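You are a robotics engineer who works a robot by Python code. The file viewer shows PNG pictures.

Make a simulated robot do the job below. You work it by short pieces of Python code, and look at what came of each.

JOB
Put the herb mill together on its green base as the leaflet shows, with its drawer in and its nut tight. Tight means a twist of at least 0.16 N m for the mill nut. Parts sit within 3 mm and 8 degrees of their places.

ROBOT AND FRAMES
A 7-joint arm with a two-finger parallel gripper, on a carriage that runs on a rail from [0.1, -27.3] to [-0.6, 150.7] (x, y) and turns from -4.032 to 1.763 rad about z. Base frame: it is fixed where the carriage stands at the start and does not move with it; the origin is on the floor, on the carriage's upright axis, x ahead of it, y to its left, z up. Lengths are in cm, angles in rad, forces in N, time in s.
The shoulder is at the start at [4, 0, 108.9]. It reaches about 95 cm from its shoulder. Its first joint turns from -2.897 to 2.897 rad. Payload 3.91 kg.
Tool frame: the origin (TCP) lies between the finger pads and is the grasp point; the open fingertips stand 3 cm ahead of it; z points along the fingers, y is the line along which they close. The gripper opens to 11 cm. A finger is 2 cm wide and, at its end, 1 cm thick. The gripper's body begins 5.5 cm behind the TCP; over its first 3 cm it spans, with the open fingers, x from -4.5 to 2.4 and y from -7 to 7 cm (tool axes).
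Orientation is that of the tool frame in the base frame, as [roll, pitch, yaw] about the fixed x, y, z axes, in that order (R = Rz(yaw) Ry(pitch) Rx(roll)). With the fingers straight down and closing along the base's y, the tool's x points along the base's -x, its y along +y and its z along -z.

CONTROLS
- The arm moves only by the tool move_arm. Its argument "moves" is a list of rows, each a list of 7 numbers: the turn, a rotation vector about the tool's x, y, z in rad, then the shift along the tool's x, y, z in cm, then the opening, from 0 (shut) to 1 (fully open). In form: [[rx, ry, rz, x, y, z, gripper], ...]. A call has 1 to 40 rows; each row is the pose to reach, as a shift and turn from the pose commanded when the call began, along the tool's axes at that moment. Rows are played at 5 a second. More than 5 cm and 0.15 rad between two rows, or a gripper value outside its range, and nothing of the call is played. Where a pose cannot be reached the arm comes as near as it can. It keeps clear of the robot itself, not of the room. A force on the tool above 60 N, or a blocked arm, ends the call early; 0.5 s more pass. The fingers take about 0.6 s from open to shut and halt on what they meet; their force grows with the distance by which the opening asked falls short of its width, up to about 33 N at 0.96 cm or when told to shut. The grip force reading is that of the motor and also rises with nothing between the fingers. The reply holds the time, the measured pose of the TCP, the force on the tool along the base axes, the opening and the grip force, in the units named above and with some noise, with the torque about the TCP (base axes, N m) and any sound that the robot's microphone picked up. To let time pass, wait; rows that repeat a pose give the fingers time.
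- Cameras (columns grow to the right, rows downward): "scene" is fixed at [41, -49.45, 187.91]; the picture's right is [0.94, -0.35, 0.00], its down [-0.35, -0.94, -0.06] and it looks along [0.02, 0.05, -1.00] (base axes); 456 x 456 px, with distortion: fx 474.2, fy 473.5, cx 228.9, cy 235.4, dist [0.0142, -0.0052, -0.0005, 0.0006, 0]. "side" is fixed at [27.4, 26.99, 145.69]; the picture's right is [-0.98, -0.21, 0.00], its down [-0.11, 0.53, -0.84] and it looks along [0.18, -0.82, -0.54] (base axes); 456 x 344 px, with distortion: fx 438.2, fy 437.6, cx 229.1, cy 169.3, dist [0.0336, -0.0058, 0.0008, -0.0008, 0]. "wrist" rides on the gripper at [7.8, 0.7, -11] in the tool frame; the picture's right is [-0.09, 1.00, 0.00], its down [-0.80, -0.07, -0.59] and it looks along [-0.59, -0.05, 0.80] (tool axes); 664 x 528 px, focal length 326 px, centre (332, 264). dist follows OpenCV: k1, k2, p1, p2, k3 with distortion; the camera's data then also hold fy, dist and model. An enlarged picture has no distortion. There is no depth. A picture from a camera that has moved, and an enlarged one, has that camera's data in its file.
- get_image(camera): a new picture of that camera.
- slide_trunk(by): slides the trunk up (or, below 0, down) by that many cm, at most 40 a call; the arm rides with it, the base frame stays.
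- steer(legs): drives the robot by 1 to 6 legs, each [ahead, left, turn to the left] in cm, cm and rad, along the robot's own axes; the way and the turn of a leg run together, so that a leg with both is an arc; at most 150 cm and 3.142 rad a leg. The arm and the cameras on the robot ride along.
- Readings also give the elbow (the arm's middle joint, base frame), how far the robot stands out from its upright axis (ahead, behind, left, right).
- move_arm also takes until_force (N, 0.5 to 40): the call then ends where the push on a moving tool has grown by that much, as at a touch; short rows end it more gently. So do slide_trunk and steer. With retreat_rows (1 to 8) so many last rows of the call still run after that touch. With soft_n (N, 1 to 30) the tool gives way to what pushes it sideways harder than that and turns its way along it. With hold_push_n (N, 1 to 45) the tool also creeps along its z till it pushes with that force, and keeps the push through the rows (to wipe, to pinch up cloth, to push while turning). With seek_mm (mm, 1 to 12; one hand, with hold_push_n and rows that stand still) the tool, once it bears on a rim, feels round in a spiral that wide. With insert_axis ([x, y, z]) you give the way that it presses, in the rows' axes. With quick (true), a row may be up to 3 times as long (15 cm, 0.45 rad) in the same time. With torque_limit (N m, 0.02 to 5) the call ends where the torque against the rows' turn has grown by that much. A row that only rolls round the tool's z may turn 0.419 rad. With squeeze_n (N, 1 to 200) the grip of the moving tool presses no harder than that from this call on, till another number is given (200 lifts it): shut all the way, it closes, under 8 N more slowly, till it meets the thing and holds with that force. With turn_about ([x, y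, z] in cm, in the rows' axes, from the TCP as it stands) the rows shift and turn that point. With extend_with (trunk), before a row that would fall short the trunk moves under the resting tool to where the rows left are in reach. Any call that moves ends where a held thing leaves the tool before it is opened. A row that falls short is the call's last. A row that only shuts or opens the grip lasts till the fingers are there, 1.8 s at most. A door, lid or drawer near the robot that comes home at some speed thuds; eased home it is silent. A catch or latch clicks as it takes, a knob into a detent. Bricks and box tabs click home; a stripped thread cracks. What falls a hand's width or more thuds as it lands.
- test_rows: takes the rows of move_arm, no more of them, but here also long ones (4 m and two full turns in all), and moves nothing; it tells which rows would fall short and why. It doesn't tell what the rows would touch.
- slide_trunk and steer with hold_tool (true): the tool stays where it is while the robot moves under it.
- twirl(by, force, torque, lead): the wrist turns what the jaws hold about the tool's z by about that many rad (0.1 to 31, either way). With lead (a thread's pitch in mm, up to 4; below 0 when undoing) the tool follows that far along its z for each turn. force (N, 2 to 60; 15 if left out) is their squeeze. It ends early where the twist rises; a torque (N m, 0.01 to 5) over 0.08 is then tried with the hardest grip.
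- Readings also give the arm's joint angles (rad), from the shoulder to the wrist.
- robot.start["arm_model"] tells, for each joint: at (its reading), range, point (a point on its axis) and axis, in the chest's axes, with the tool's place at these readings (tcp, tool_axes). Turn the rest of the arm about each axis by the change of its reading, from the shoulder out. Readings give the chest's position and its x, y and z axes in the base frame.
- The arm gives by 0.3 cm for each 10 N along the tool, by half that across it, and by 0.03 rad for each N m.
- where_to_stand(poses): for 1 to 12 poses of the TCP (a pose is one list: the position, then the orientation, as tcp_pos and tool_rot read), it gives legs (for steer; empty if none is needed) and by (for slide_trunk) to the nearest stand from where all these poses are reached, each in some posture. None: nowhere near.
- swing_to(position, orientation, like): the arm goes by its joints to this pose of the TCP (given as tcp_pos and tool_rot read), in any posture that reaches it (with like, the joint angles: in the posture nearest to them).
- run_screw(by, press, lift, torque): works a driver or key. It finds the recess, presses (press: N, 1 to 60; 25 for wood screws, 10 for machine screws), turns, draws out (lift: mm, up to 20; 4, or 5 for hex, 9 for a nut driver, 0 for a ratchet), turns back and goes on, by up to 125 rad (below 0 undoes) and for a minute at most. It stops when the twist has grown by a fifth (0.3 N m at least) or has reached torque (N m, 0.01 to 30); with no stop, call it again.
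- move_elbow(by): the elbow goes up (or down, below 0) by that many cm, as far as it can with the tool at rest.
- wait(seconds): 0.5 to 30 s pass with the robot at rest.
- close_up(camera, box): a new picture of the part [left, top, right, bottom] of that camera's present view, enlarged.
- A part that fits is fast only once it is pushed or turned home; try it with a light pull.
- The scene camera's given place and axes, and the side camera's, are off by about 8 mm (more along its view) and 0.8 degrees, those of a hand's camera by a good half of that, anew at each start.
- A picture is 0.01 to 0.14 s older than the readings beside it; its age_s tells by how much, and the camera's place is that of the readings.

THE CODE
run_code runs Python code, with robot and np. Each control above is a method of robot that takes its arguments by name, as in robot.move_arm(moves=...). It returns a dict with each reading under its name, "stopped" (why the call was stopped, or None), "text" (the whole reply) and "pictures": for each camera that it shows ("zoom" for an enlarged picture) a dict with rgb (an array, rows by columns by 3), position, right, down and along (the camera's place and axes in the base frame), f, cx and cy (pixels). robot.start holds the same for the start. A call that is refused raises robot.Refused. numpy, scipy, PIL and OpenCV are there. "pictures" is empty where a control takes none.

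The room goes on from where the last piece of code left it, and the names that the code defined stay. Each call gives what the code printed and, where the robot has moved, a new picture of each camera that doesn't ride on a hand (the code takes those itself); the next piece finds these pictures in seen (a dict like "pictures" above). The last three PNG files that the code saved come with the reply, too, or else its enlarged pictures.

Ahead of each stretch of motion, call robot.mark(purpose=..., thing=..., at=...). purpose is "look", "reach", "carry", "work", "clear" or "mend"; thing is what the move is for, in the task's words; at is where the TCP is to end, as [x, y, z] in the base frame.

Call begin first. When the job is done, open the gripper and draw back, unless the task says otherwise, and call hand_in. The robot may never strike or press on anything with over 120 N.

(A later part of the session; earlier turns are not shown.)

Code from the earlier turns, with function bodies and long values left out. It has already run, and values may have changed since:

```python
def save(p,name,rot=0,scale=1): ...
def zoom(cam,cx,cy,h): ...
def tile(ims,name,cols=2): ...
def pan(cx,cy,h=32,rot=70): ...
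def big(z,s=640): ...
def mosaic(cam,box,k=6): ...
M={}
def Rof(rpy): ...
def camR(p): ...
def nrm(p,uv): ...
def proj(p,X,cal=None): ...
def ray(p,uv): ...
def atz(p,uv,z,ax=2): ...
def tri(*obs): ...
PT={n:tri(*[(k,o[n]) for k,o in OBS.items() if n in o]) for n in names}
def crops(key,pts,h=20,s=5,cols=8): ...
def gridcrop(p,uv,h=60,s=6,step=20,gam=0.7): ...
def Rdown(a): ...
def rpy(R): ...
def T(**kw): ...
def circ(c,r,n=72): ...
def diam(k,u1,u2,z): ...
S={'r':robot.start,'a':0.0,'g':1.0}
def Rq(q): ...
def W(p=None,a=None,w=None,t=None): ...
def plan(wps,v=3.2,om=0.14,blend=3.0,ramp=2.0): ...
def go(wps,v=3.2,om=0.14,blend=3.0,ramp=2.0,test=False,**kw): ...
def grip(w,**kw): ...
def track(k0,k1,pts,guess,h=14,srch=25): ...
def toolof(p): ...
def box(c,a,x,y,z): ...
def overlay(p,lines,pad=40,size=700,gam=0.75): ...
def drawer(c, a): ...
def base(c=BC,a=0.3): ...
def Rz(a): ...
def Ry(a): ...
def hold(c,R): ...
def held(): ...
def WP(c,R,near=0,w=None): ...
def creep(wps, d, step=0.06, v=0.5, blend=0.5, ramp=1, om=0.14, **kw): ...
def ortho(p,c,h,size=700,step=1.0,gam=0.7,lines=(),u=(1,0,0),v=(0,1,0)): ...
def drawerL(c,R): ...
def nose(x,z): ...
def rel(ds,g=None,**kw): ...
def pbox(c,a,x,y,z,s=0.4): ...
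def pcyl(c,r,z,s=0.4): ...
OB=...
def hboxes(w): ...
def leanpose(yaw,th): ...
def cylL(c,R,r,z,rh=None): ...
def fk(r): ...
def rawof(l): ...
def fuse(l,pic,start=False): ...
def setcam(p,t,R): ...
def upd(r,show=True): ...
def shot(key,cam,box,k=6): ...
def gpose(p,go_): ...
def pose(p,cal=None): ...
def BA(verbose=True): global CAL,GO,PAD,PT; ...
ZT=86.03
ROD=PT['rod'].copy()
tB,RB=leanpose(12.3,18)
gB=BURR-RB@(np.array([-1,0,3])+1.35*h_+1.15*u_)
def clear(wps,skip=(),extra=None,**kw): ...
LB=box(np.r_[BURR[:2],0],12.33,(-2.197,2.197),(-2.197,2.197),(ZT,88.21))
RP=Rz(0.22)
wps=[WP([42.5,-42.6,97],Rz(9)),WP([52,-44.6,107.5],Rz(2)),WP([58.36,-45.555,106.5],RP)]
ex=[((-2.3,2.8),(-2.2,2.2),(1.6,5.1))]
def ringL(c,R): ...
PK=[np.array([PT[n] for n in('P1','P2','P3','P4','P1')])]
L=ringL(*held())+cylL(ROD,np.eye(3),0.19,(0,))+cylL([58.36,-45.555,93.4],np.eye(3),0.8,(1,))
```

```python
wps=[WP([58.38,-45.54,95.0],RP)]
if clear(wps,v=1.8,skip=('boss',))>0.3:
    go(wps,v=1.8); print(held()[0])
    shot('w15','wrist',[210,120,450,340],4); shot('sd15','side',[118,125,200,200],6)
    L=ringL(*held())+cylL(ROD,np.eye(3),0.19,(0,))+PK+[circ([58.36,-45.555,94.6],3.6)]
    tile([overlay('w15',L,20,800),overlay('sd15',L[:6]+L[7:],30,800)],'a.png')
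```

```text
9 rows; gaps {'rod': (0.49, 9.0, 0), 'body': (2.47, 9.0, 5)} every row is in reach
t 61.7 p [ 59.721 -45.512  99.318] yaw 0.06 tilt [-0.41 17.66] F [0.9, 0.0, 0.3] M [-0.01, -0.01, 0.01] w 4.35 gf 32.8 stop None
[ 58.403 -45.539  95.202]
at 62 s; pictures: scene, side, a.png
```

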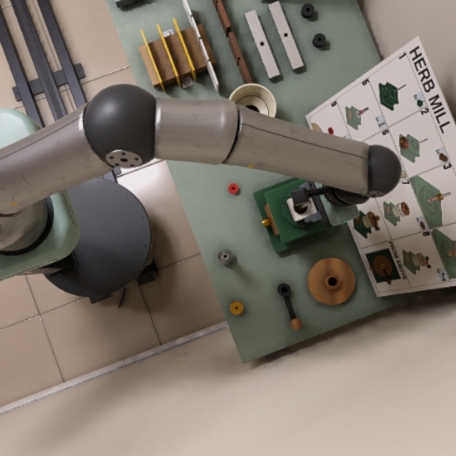

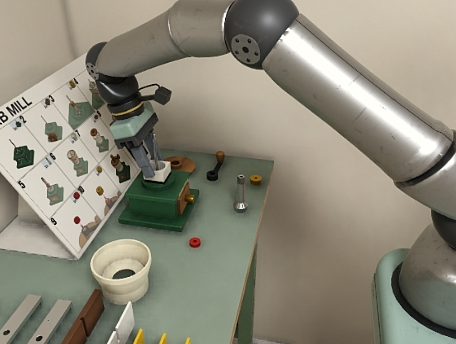

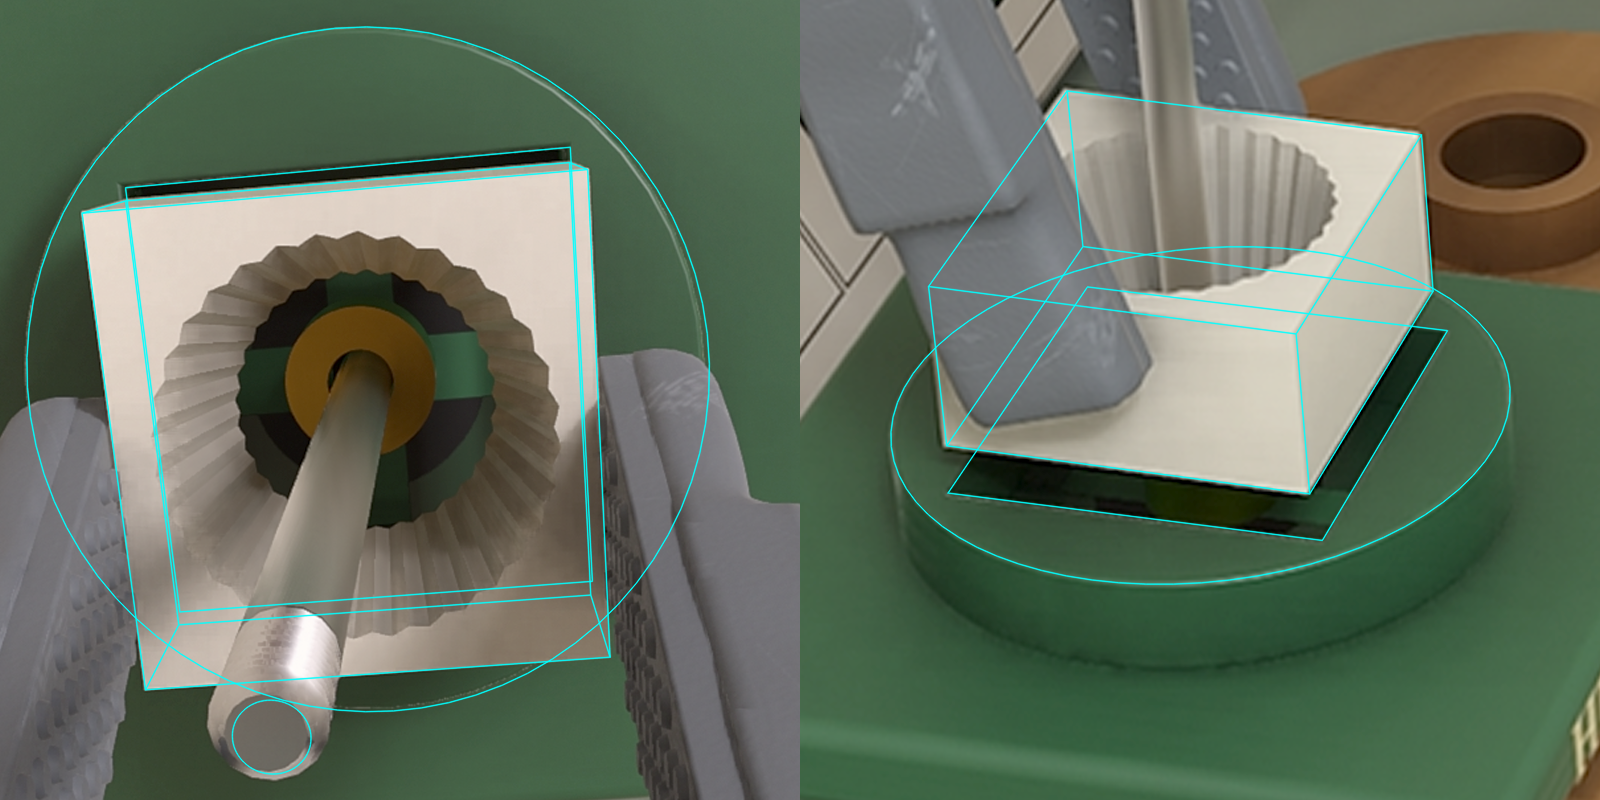

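```python
zs=np.cumsum([0.1,0.15,0.15,0.15,0.15,0.15,0.2,0.2,0.15,0.08])
rel([[-0.04,-0.05,-z] for z in zs],until_force=5); print(held()[0])
shot('w16','wrist',[210,120,450,340],4); shot('sd16','side',[118,125,200,200],6)
L=ringL(*held())+cylL(ROD,np.eye(3),0.19,(0,))+PK+[circ([58.36,-45.555,94.6],3.6)]
tile([overlay('w16',L,20,700),overlay('sd16',L[:6]+L[7:],30,700)],'a.png')
```

```text
t 63.9 p [ 59.626 -45.685  97.782] yaw 0.05 tilt [-0.37 17.68] F [0.1, 0.4, 0.3] M [0.05, -0.02, -0.04] w 4.35 gf 32.3 stop None
[ 58.306 -45.709  93.667]
at 64 s; pictures: scene, side, a.png
```

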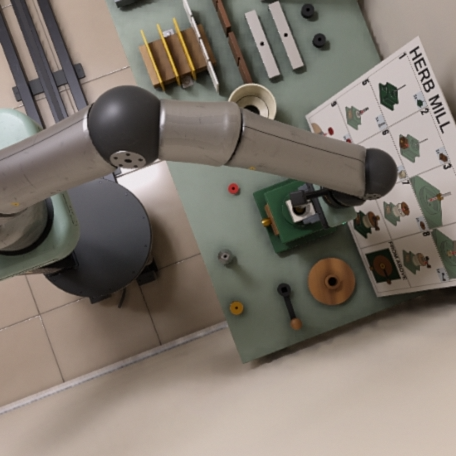

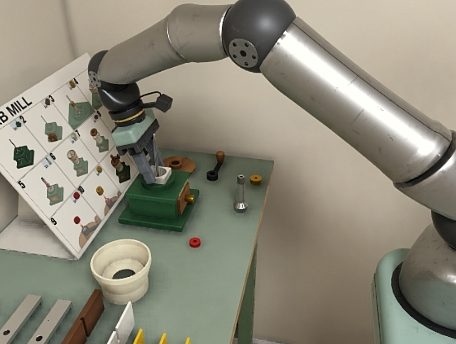

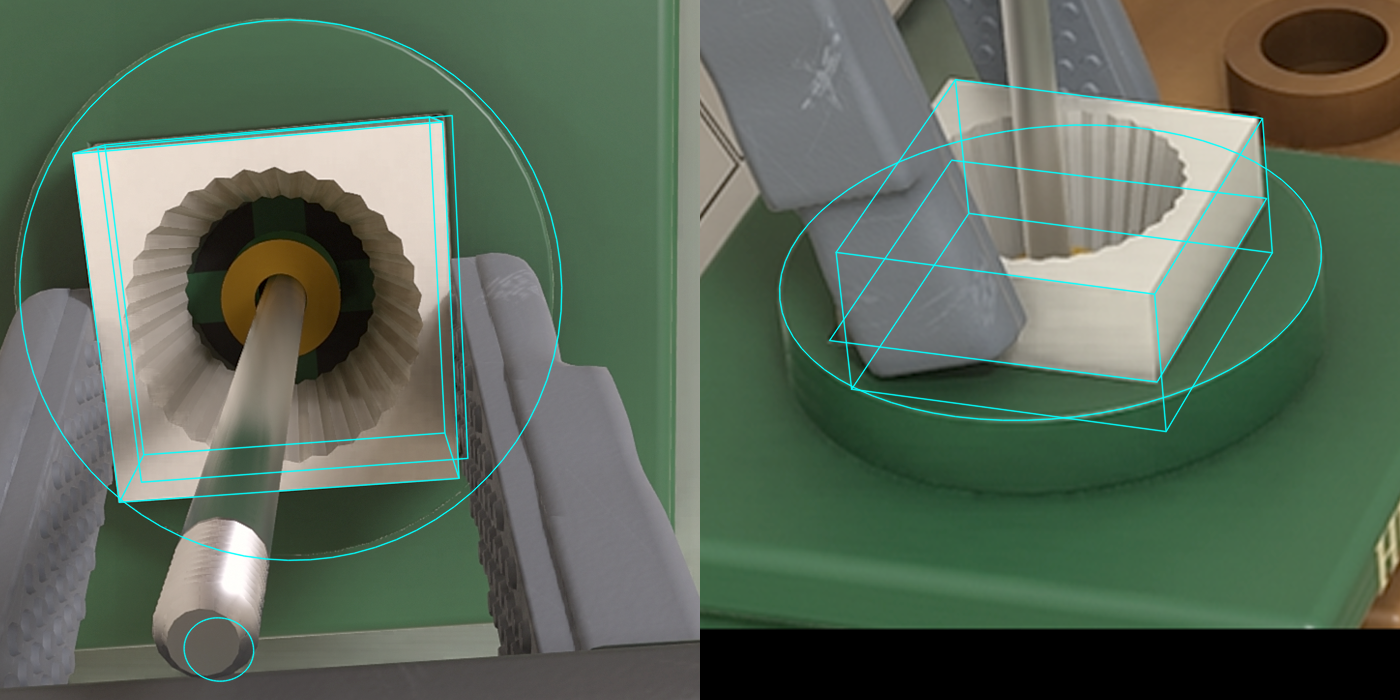

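```python
robot.mark(purpose='clear',thing='burr ring',at=[59.8,-45.6,110])
grip(5.4)
sp=PT['spindle']
tile([ortho('w8',sp,1.3,520,0.5),ortho('w4',sp,1.3,520,0.5),ortho('sc3',sp,1.3,520,0.5),ortho('sc3',PT['crank'],1.8,520,0.5,0.4),ortho('w4',PT['crank'],1.8,520,0.5,0.4),ortho('sc3',[50.1,-63.8,86.6],5.5,520,1,0.5)],'a.png',3)
tile([ortho('sd0',[41.135,-49.286,90.5],5.2,800,1,u=(-0.984,-0.177,0),v=(0,0,1))],'b.png',1)
```

```text
t 64.4 p [ 59.699 -45.662  97.786] yaw 0.15 tilt [-0.27 17.56] F [0.5, -1.0, 2.0] M [0.06, 0.0, 0.01] w 5.43 gf 0.0 stop None
   ['mean force: [-0.22, -0.58, 1.36]']
at 64 s; pictures: scene, side, a.png, b.png
```

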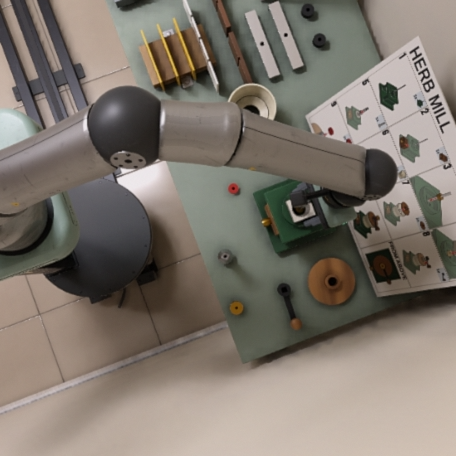

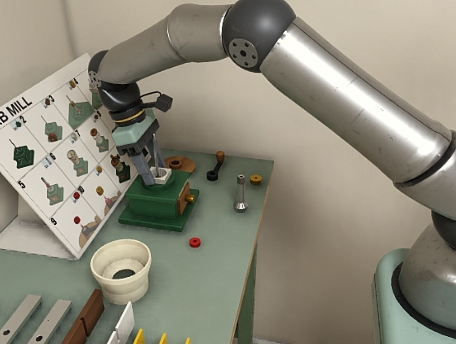

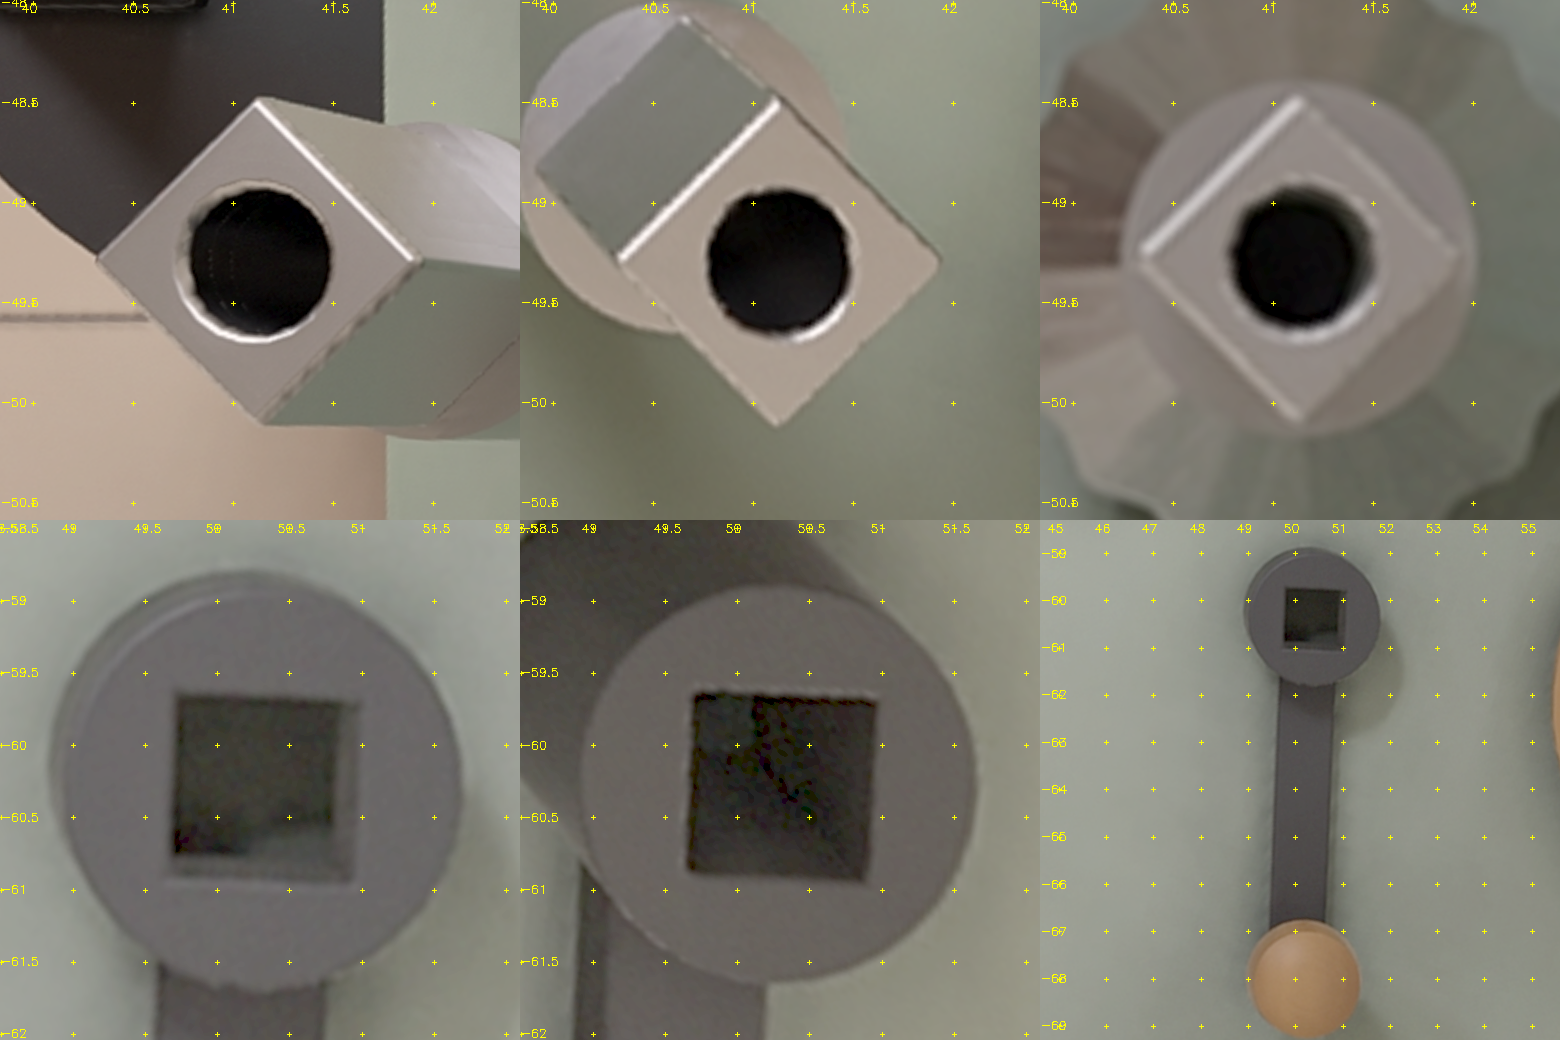

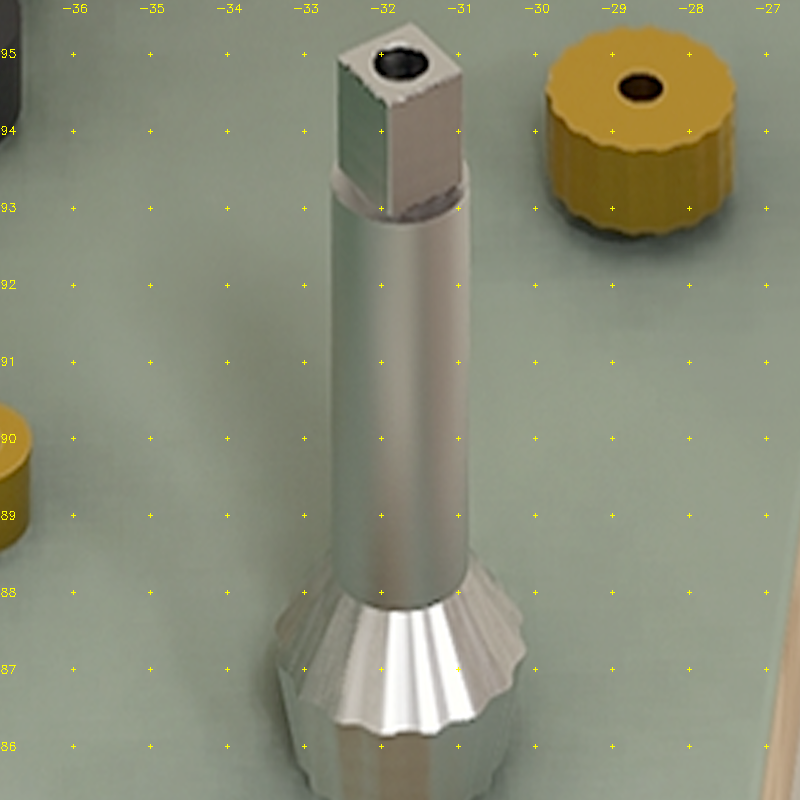

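```python
gP=np.r_[sp[:2],94.4]
wps=[W([60,-45.6,110],0,5.4,leanpose(0,16)[0]),W([47,-48.2,108],-35,3.6,leanpose(-35,4)[0]),W(gP+[0,0,4.5],-45,3.4)]
if clear(wps,skip=('boss',),blend=3.5)>0.35:
    robot.mark(purpose='reach',thing='spindle',at=gP.tolist())
    go(wps,blend=3.5)
    def spL(c,R): return cylL(c,R,0.9,(2.3,7.37))+cylL(c,R,1.62,(1.3,))+[l@R.T+c for l in box(np.zeros(3),0,(-.59,.59),(-.59,.59),(7.37,8.85))]+cylL(c,R,0.36,(8.85,))
    shot('w17','wrist',[260,110,400,260],5); shot('sd17','side',[118,125,200,200],6)
    tile([overlay('w17',spL(np.r_[sp[:2],ZT],Rz(45)),120,700),overlay('sd17',ringL(np.array([58.36,-45.555,93.4]),RP),50,700)],'a.png')
```

```text
14 rows; gaps {'body': (1.52, 0.5, 5), 'rod': (0.42, 0.75, 0), 'spindle': (1.26, 14.0, 8)} every row is in reach
t 67.7 p [ 40.996 -49.083  98.962] yaw -45.00 tilt [-0.16  0.23] F [-0.1, 0.0, -0.1] M [-0.01, -0.01, 0.03] w 3.54 gf 0.0 stop None
at 68 s; pictures: scene, side, a.png
```

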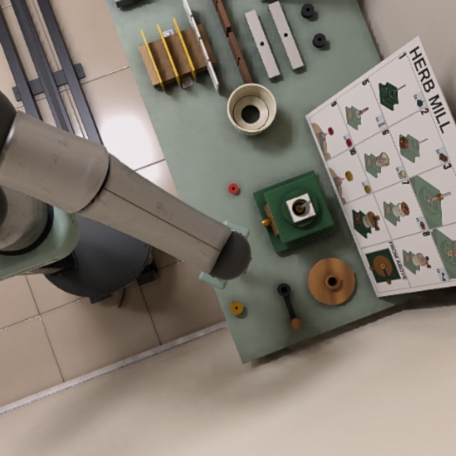

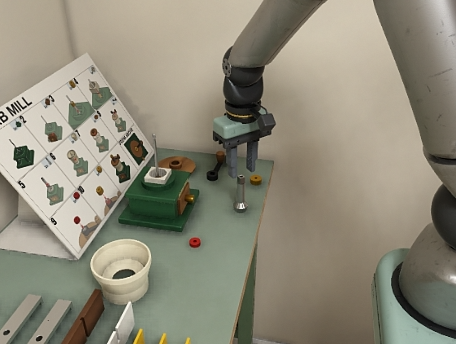

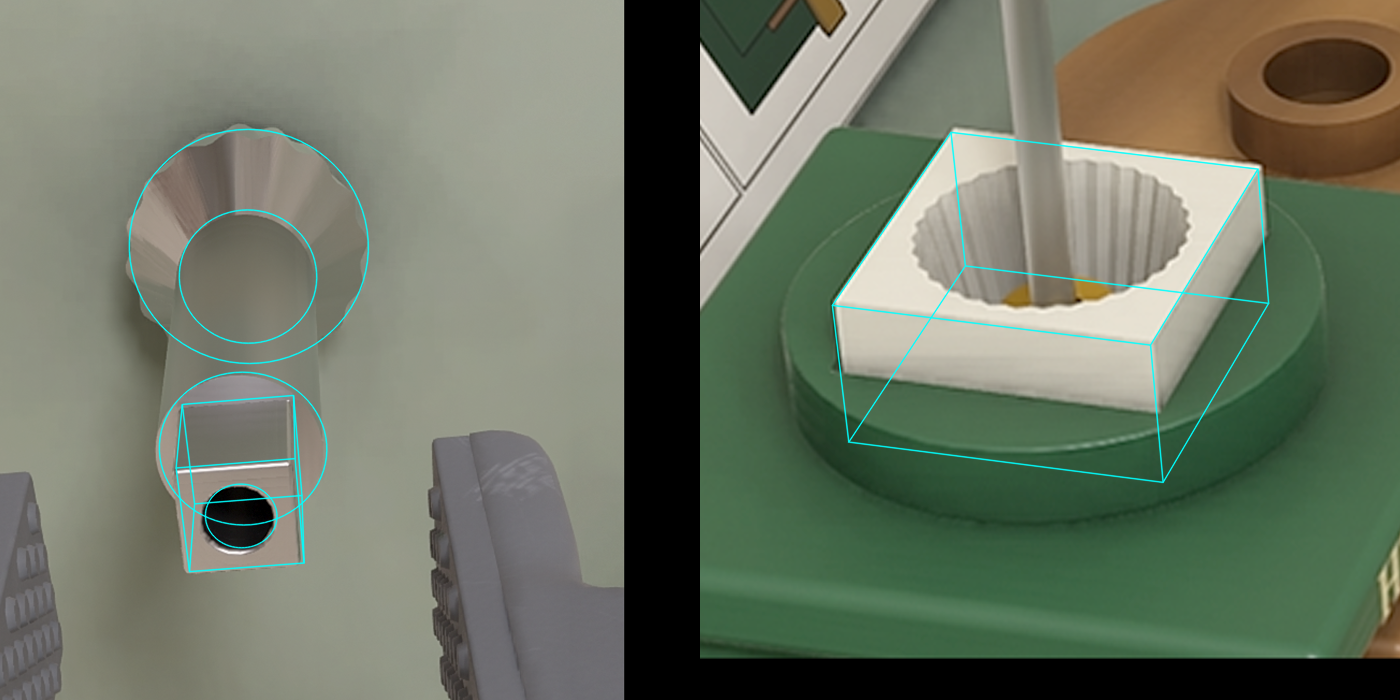

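```python
go([W(gP+[0,-0.03,0],-45,2.8)],v=1.5)
if np.linalg.norm(S['p']-gP)<0.2: grip(0)
shot('w18','wrist',[260,160,400,340],5); shot('sd18','side',[203,160,279,217],6)
L=spL(np.r_[sp[:2],ZT],Rz(45))
tile([overlay('w18',L,60,700),overlay('sd18',L,50,700)],'a.png')
```

```text
t 69.2 p [ 41.206 -49.533  94.364] yaw -44.99 tilt [-0.15  0.31] F [-0.6, 0.8, -0.4] M [-0.02, 0.01, 0.0] w 2.96 gf 0.1 stop None
at 69 s; pictures: scene, side, a.png
```

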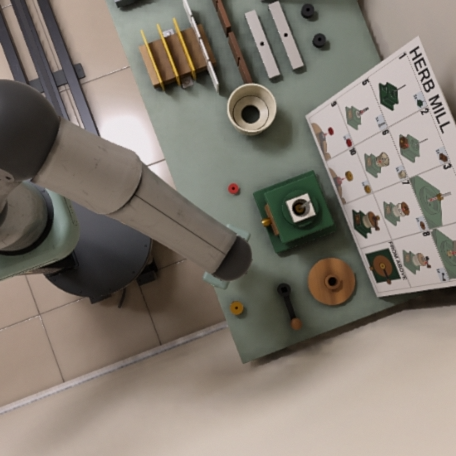

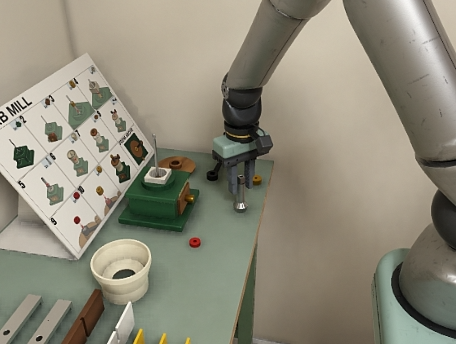

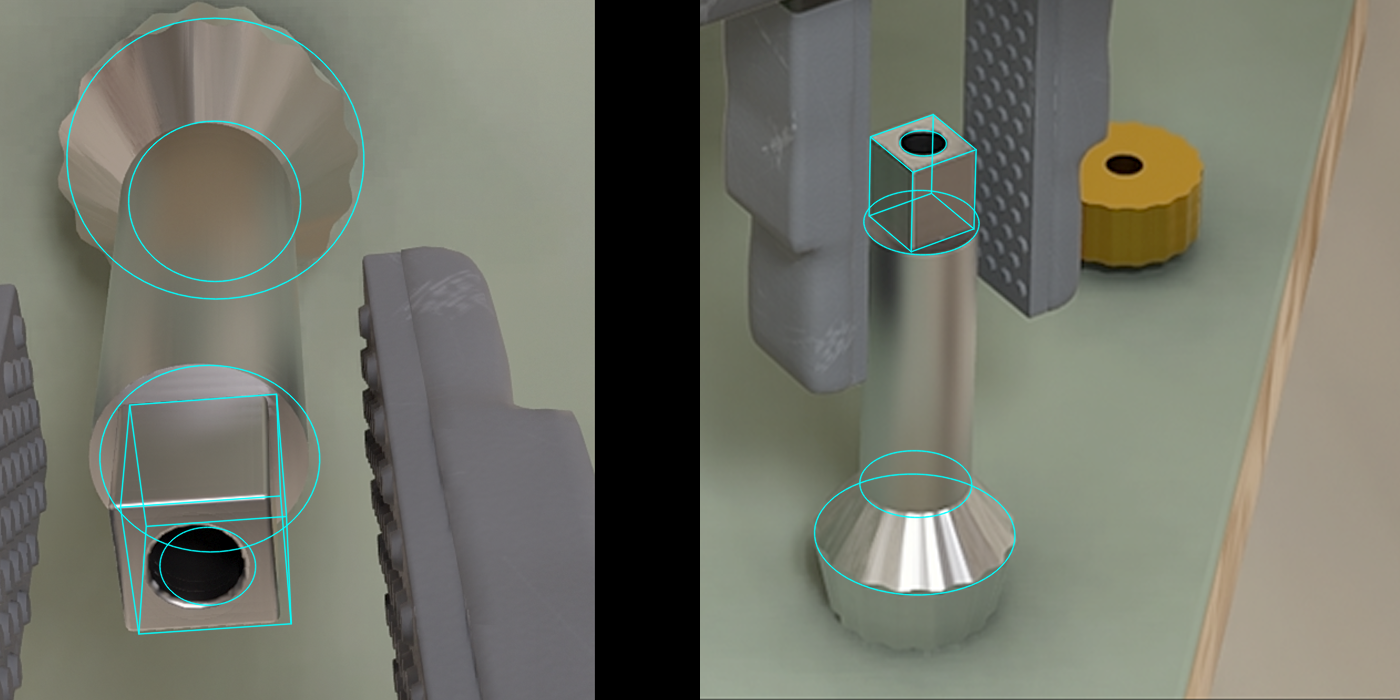

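```python
grip(0)
shot('w18','wrist',[260,160,400,340],5); shot('sd18','side',[203,160,279,217],6)
L=spL(np.r_[sp[:2],ZT],Rz(45))
tile([overlay('w18',L,60,700),overlay('sd18',L,50,700)],'a.png')
```

```text
t 69.8 p [ 41.239 -49.527  94.365] yaw -44.80 tilt [0.31 0.07] F [-0.8, -0.1, -0.3] M [0.01, 0.0, 0.01] w 1.72 gf 33.3 stop None
   ['mean force: [-0.05, 0.62, -0.07]']
at 70 s; pictures: scene, side, a.png
```

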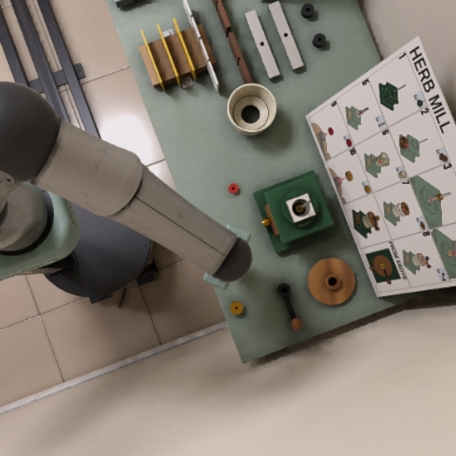

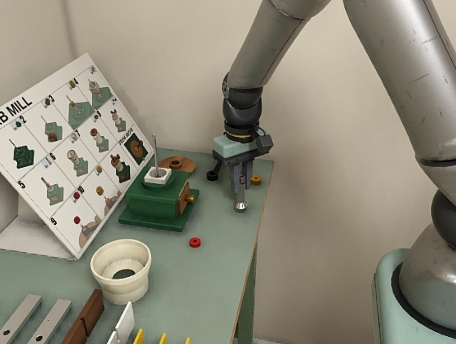

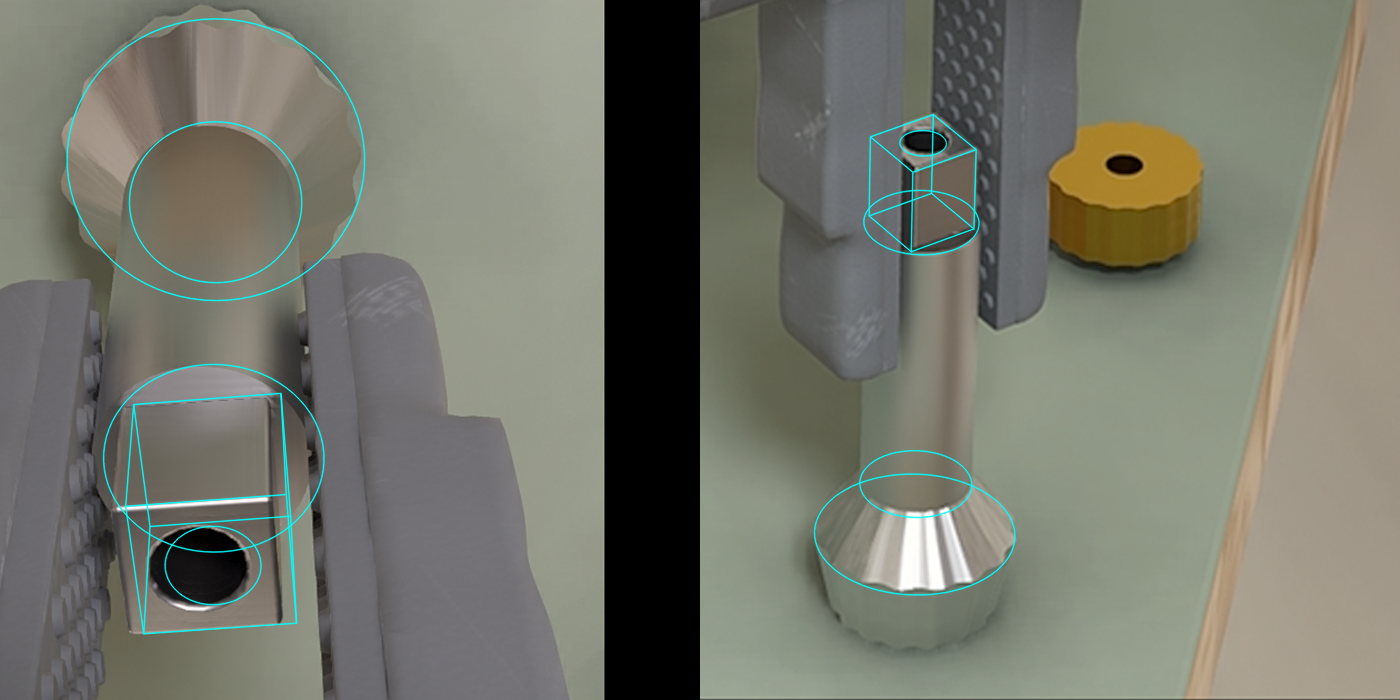

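```python
S['hp']=np.array([0.22,0,8.335]); S['hR']=np.diag([-1.,1,-1]); OB.pop('spindle')
wps=[WP([42.5,-49,97],Rz(-35)),WP([53,-46.5,107.3],Rz(-6)),WP(ROD+[0,0,0.9],Rz(0))]
robot.mark(purpose='carry',thing='spindle',at=WP([58.36,-45.555,94.4],Rz(0))['p'].tolist())
if clear(wps,extra=[((-1.4,1.9),(-1.6,1.6),(5,8.35))])>0.5:
    go(wps); print(held())
    shot('w19','wrist',[260,110,400,320],5); shot('sd19','side',[110,70,190,165],6)
    RODL=cylL(ROD,np.eye(3),0.3,(-0.2,-5,-8))
    RINGTOP=ringL(np.array([58.36,-45.58,93.4]),RP)[1:2]
    L=spL(*held())+RODL
    tile([overlay('w19',L+RINGTOP,40,900),overlay('sd19',L[:-2],30,900)],'a.png')
```

```text
12 rows; gaps {'rod': (0.85, 12.0, 11)} every row is in reach
t 72.6 p [ 58.719 -45.281 114.26 ] yaw -0.17 tilt [-0.13  0.21] F [0.4, -0.1, -1.6] M [0.01, 0.02, -0.01] w 1.72 gf 33.1 stop None
(array([ 58.469, -45.299, 105.926]), array([[ 1.   ,  0.003,  0.004],
       [-0.003,  1.   ,  0.002],
       [-0.004, -0.002,  1.   ]]))
at 73 s; pictures: scene, side, a.png
```

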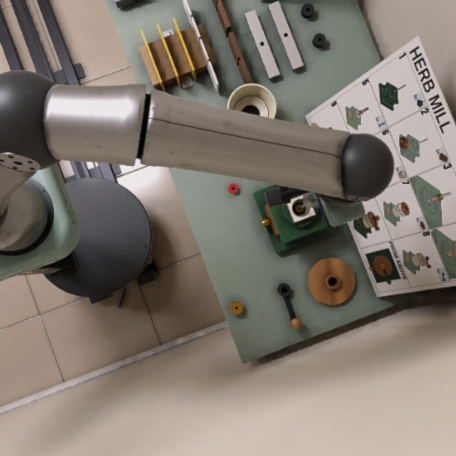

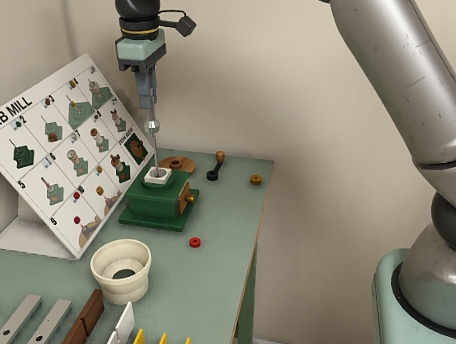

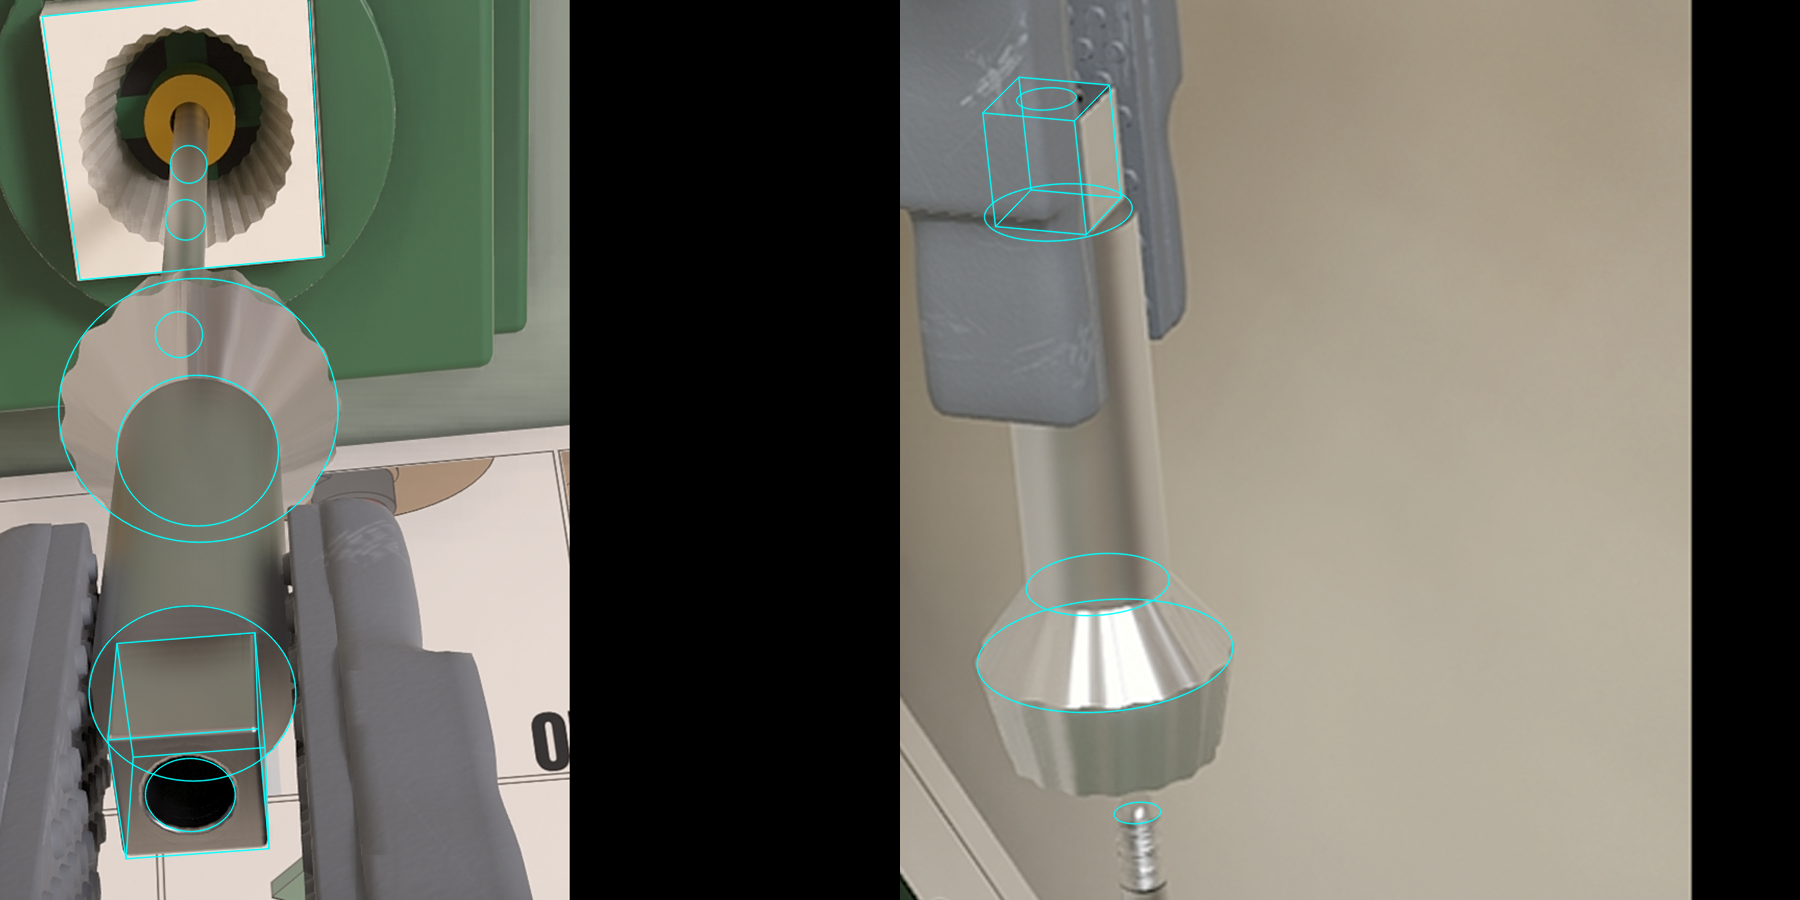

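```python
zs=np.cumsum([0.1,0.15,0.2,0.2,0.15,0.15,0.15,0.2,0.25,0.3,0.4]+[0.47]*18+[0.3,0.2,0.15,0.08,0.06]); print(len(zs),zs[-1])
rel([[-0.11*min(1,(i+1)/3),-0.25*min(1,(i+1)/3),-z] for i,z in enumerate(zs)],until_force=7); print(held()[0])
shot('w20','wrist',[260,110,400,340],5); shot('sd20','side',[118,110,200,200],6)
L=spL(*held())+RODL
tile([overlay('w20',L+RINGTOP,40,800),overlay('sd20',L[:-2]+RINGTOP,30,800)],'a.png')
```

```text
34 11.500000000000002
t 78.8 p [ 58.594 -45.659 104.81 ] yaw -0.23 tilt [-0.18  0.18] F [0.8, 0.2, -0.3] M [0.01, -0.01, 0.01] w 1.72 gf 33.0 stop stopped in row 29: the force on the tool changed by as much as was asked; the commanded pose now lies on the row's line, as far along as the tool got
[ 58.348 -45.685  96.476]
at 79 s; pictures: scene, side, a.png
```

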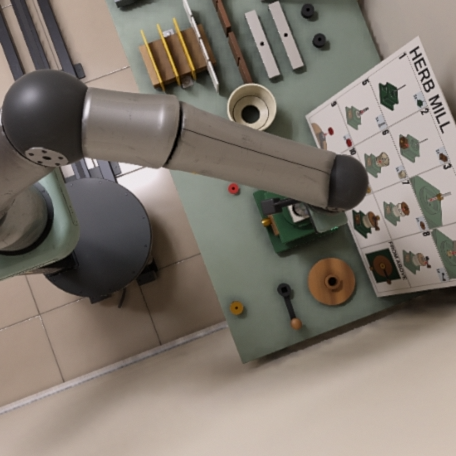

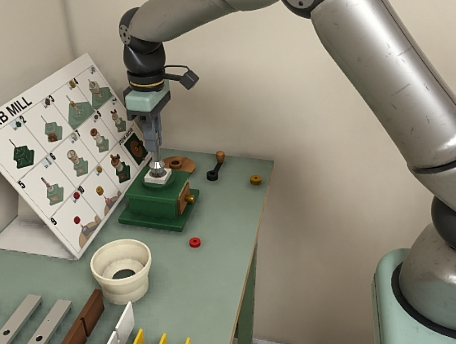

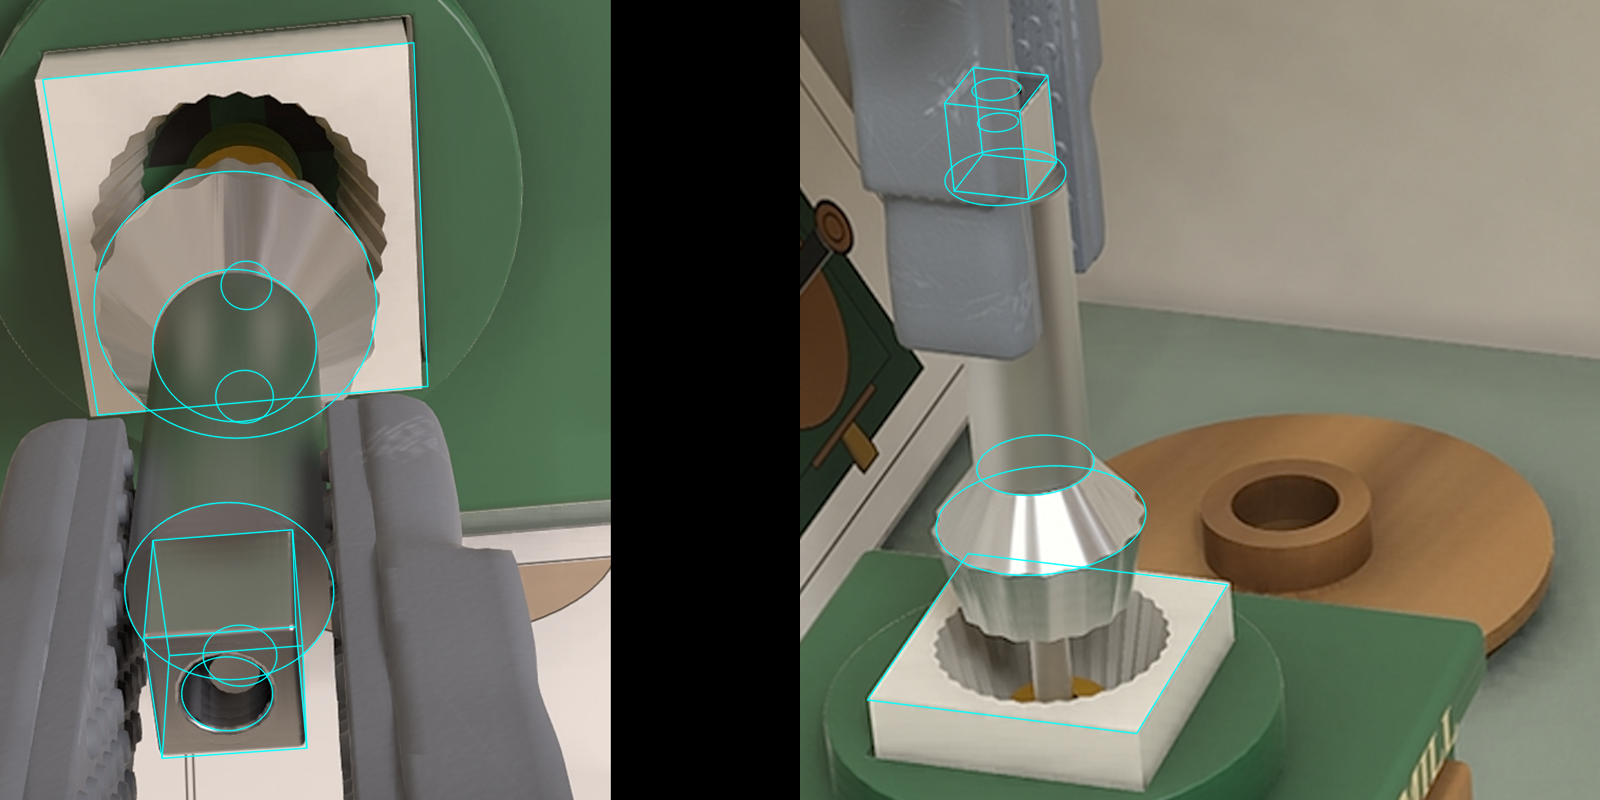

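```python
zs=np.cumsum([0.05,0.12,0.2,0.25,0.25,0.25,0.25,0.25,0.2,0.12,0.08,0.06,0.05,0.05])
rel([[0,0.04,-z] for z in zs],until_force=7); print(held()[0])
shot('w20','wrist',[260,110,400,340],5); shot('sd20','side',[118,110,200,200],6)
L=spL(*held())+RODL
tile([overlay('w20',L+RINGTOP,40,700),overlay('sd20',L[:-2]+RINGTOP,30,700)],'a.png')
```

```text
t 80.2 p [ 58.6   -45.639 104.799] yaw -0.21 tilt [-0.14  0.18] F [0.2, 0.3, 0.7] M [0.03, 0.0, 0.01] w 1.72 gf 33.1 stop stopped in row 5: the force on the tool changed by as much as was asked; the commanded pose now lies on the row's line, as far along as the tool got
[ 58.354 -45.659  96.465]
at 80 s; pictures: scene, side, a.png
```

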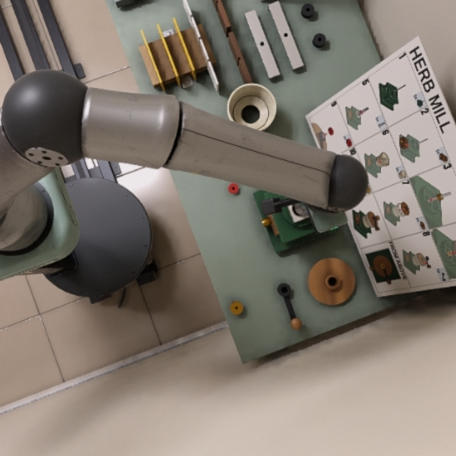

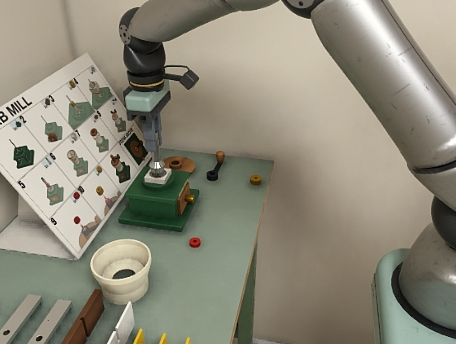

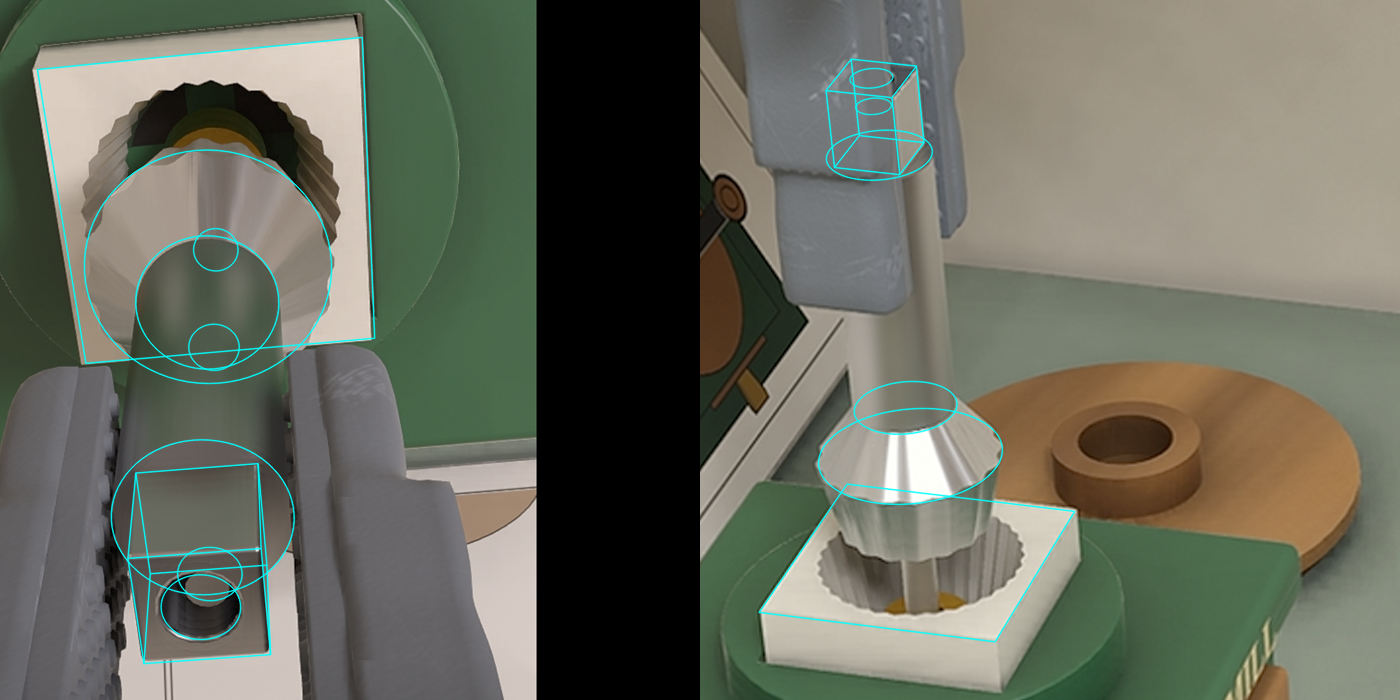

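```python
c,R=held()
uv=proj(S['img'],c+R@[0,0,8.8]); print(uv)
z=zoom('wrist',float(uv[0]),float(uv[1]),22); z['cam']='wrist'; setcam(z,S['p'],S['R']); M['w21']=z
z2=zoom('side',153,135,16); z2['cam']='side'
tile([ortho(z,c+R@[0,0,8.85],0.7,700,0.1),ortho(z,np.r_[(c+R@[0,0,8.85])[:2],105.02],0.7,700,0.1),ortho('sd10',ROD-[0,0,0.9],1.4,700,0.2,u=(-0.92,-0.392,0),v=(0,0,1)),big(z,700)],'a.png')
print(c+R@[0,0,8.85])
```

```text
[326.777 261.405]
[ 58.382 -45.637 105.315]
at 80 s; pictures: a.png
```

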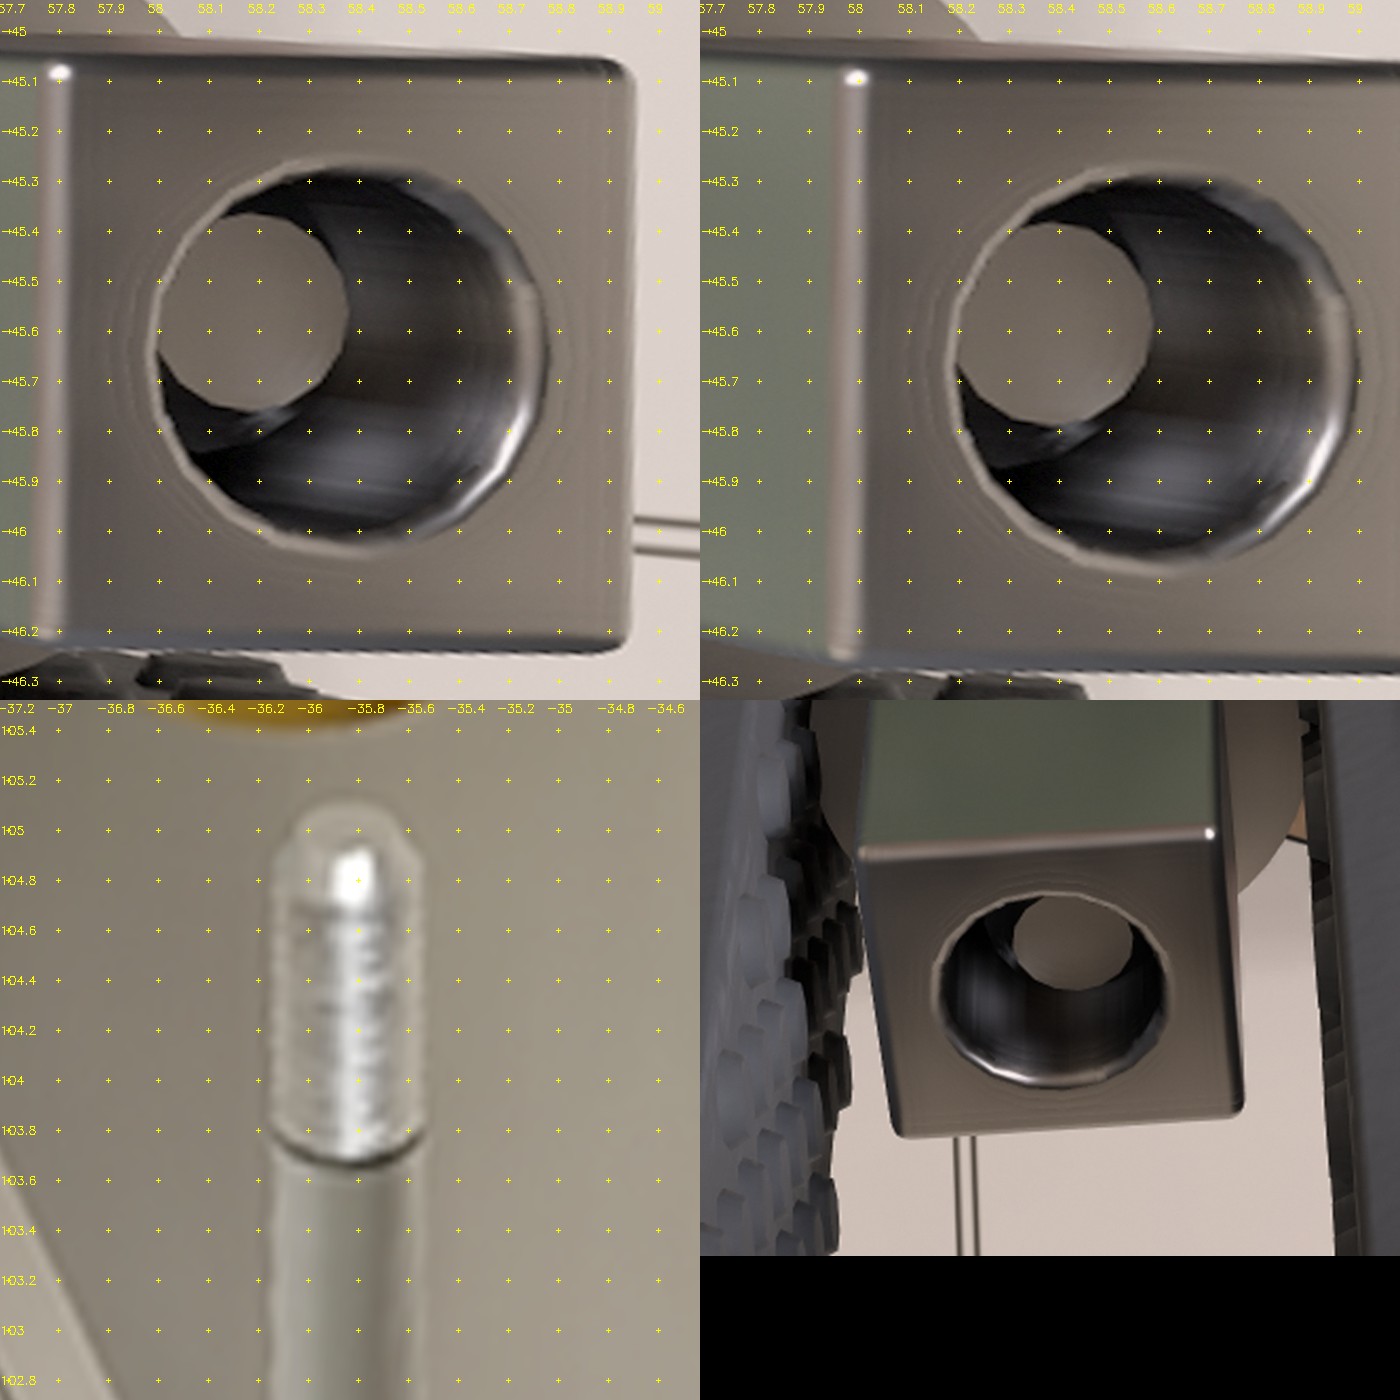

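```python
zs=np.cumsum([-0.08,0,0.06,0.1,0.15,0.2,0.25,0.25,0.25,0.25,0.25,0.18,0.1,0.07,0.06,0.05])
rel([[0.01,0.07,-z] for z in zs],until_force=7); print(held()[0])
shot('w20','wrist',[260,110,400,340],5); shot('sd20','side',[118,110,200,200],6)
L=spL(*held())+RODL
tile([overlay('w20',L+RINGTOP,40,700),overlay('sd20',L[:-2]+RINGTOP,30,700)],'a.png')
```

```text
t 83.7 p [ 58.611 -45.658 102.749] yaw -0.19 tilt [-0.16  0.16] F [-0.6, 0.5, 4.3] M [-0.01, 0.02, 0.01] w 1.72 gf 33.2 stop None
[ 58.368 -45.68   94.414]
at 84 s; pictures: scene, side, a.png
```

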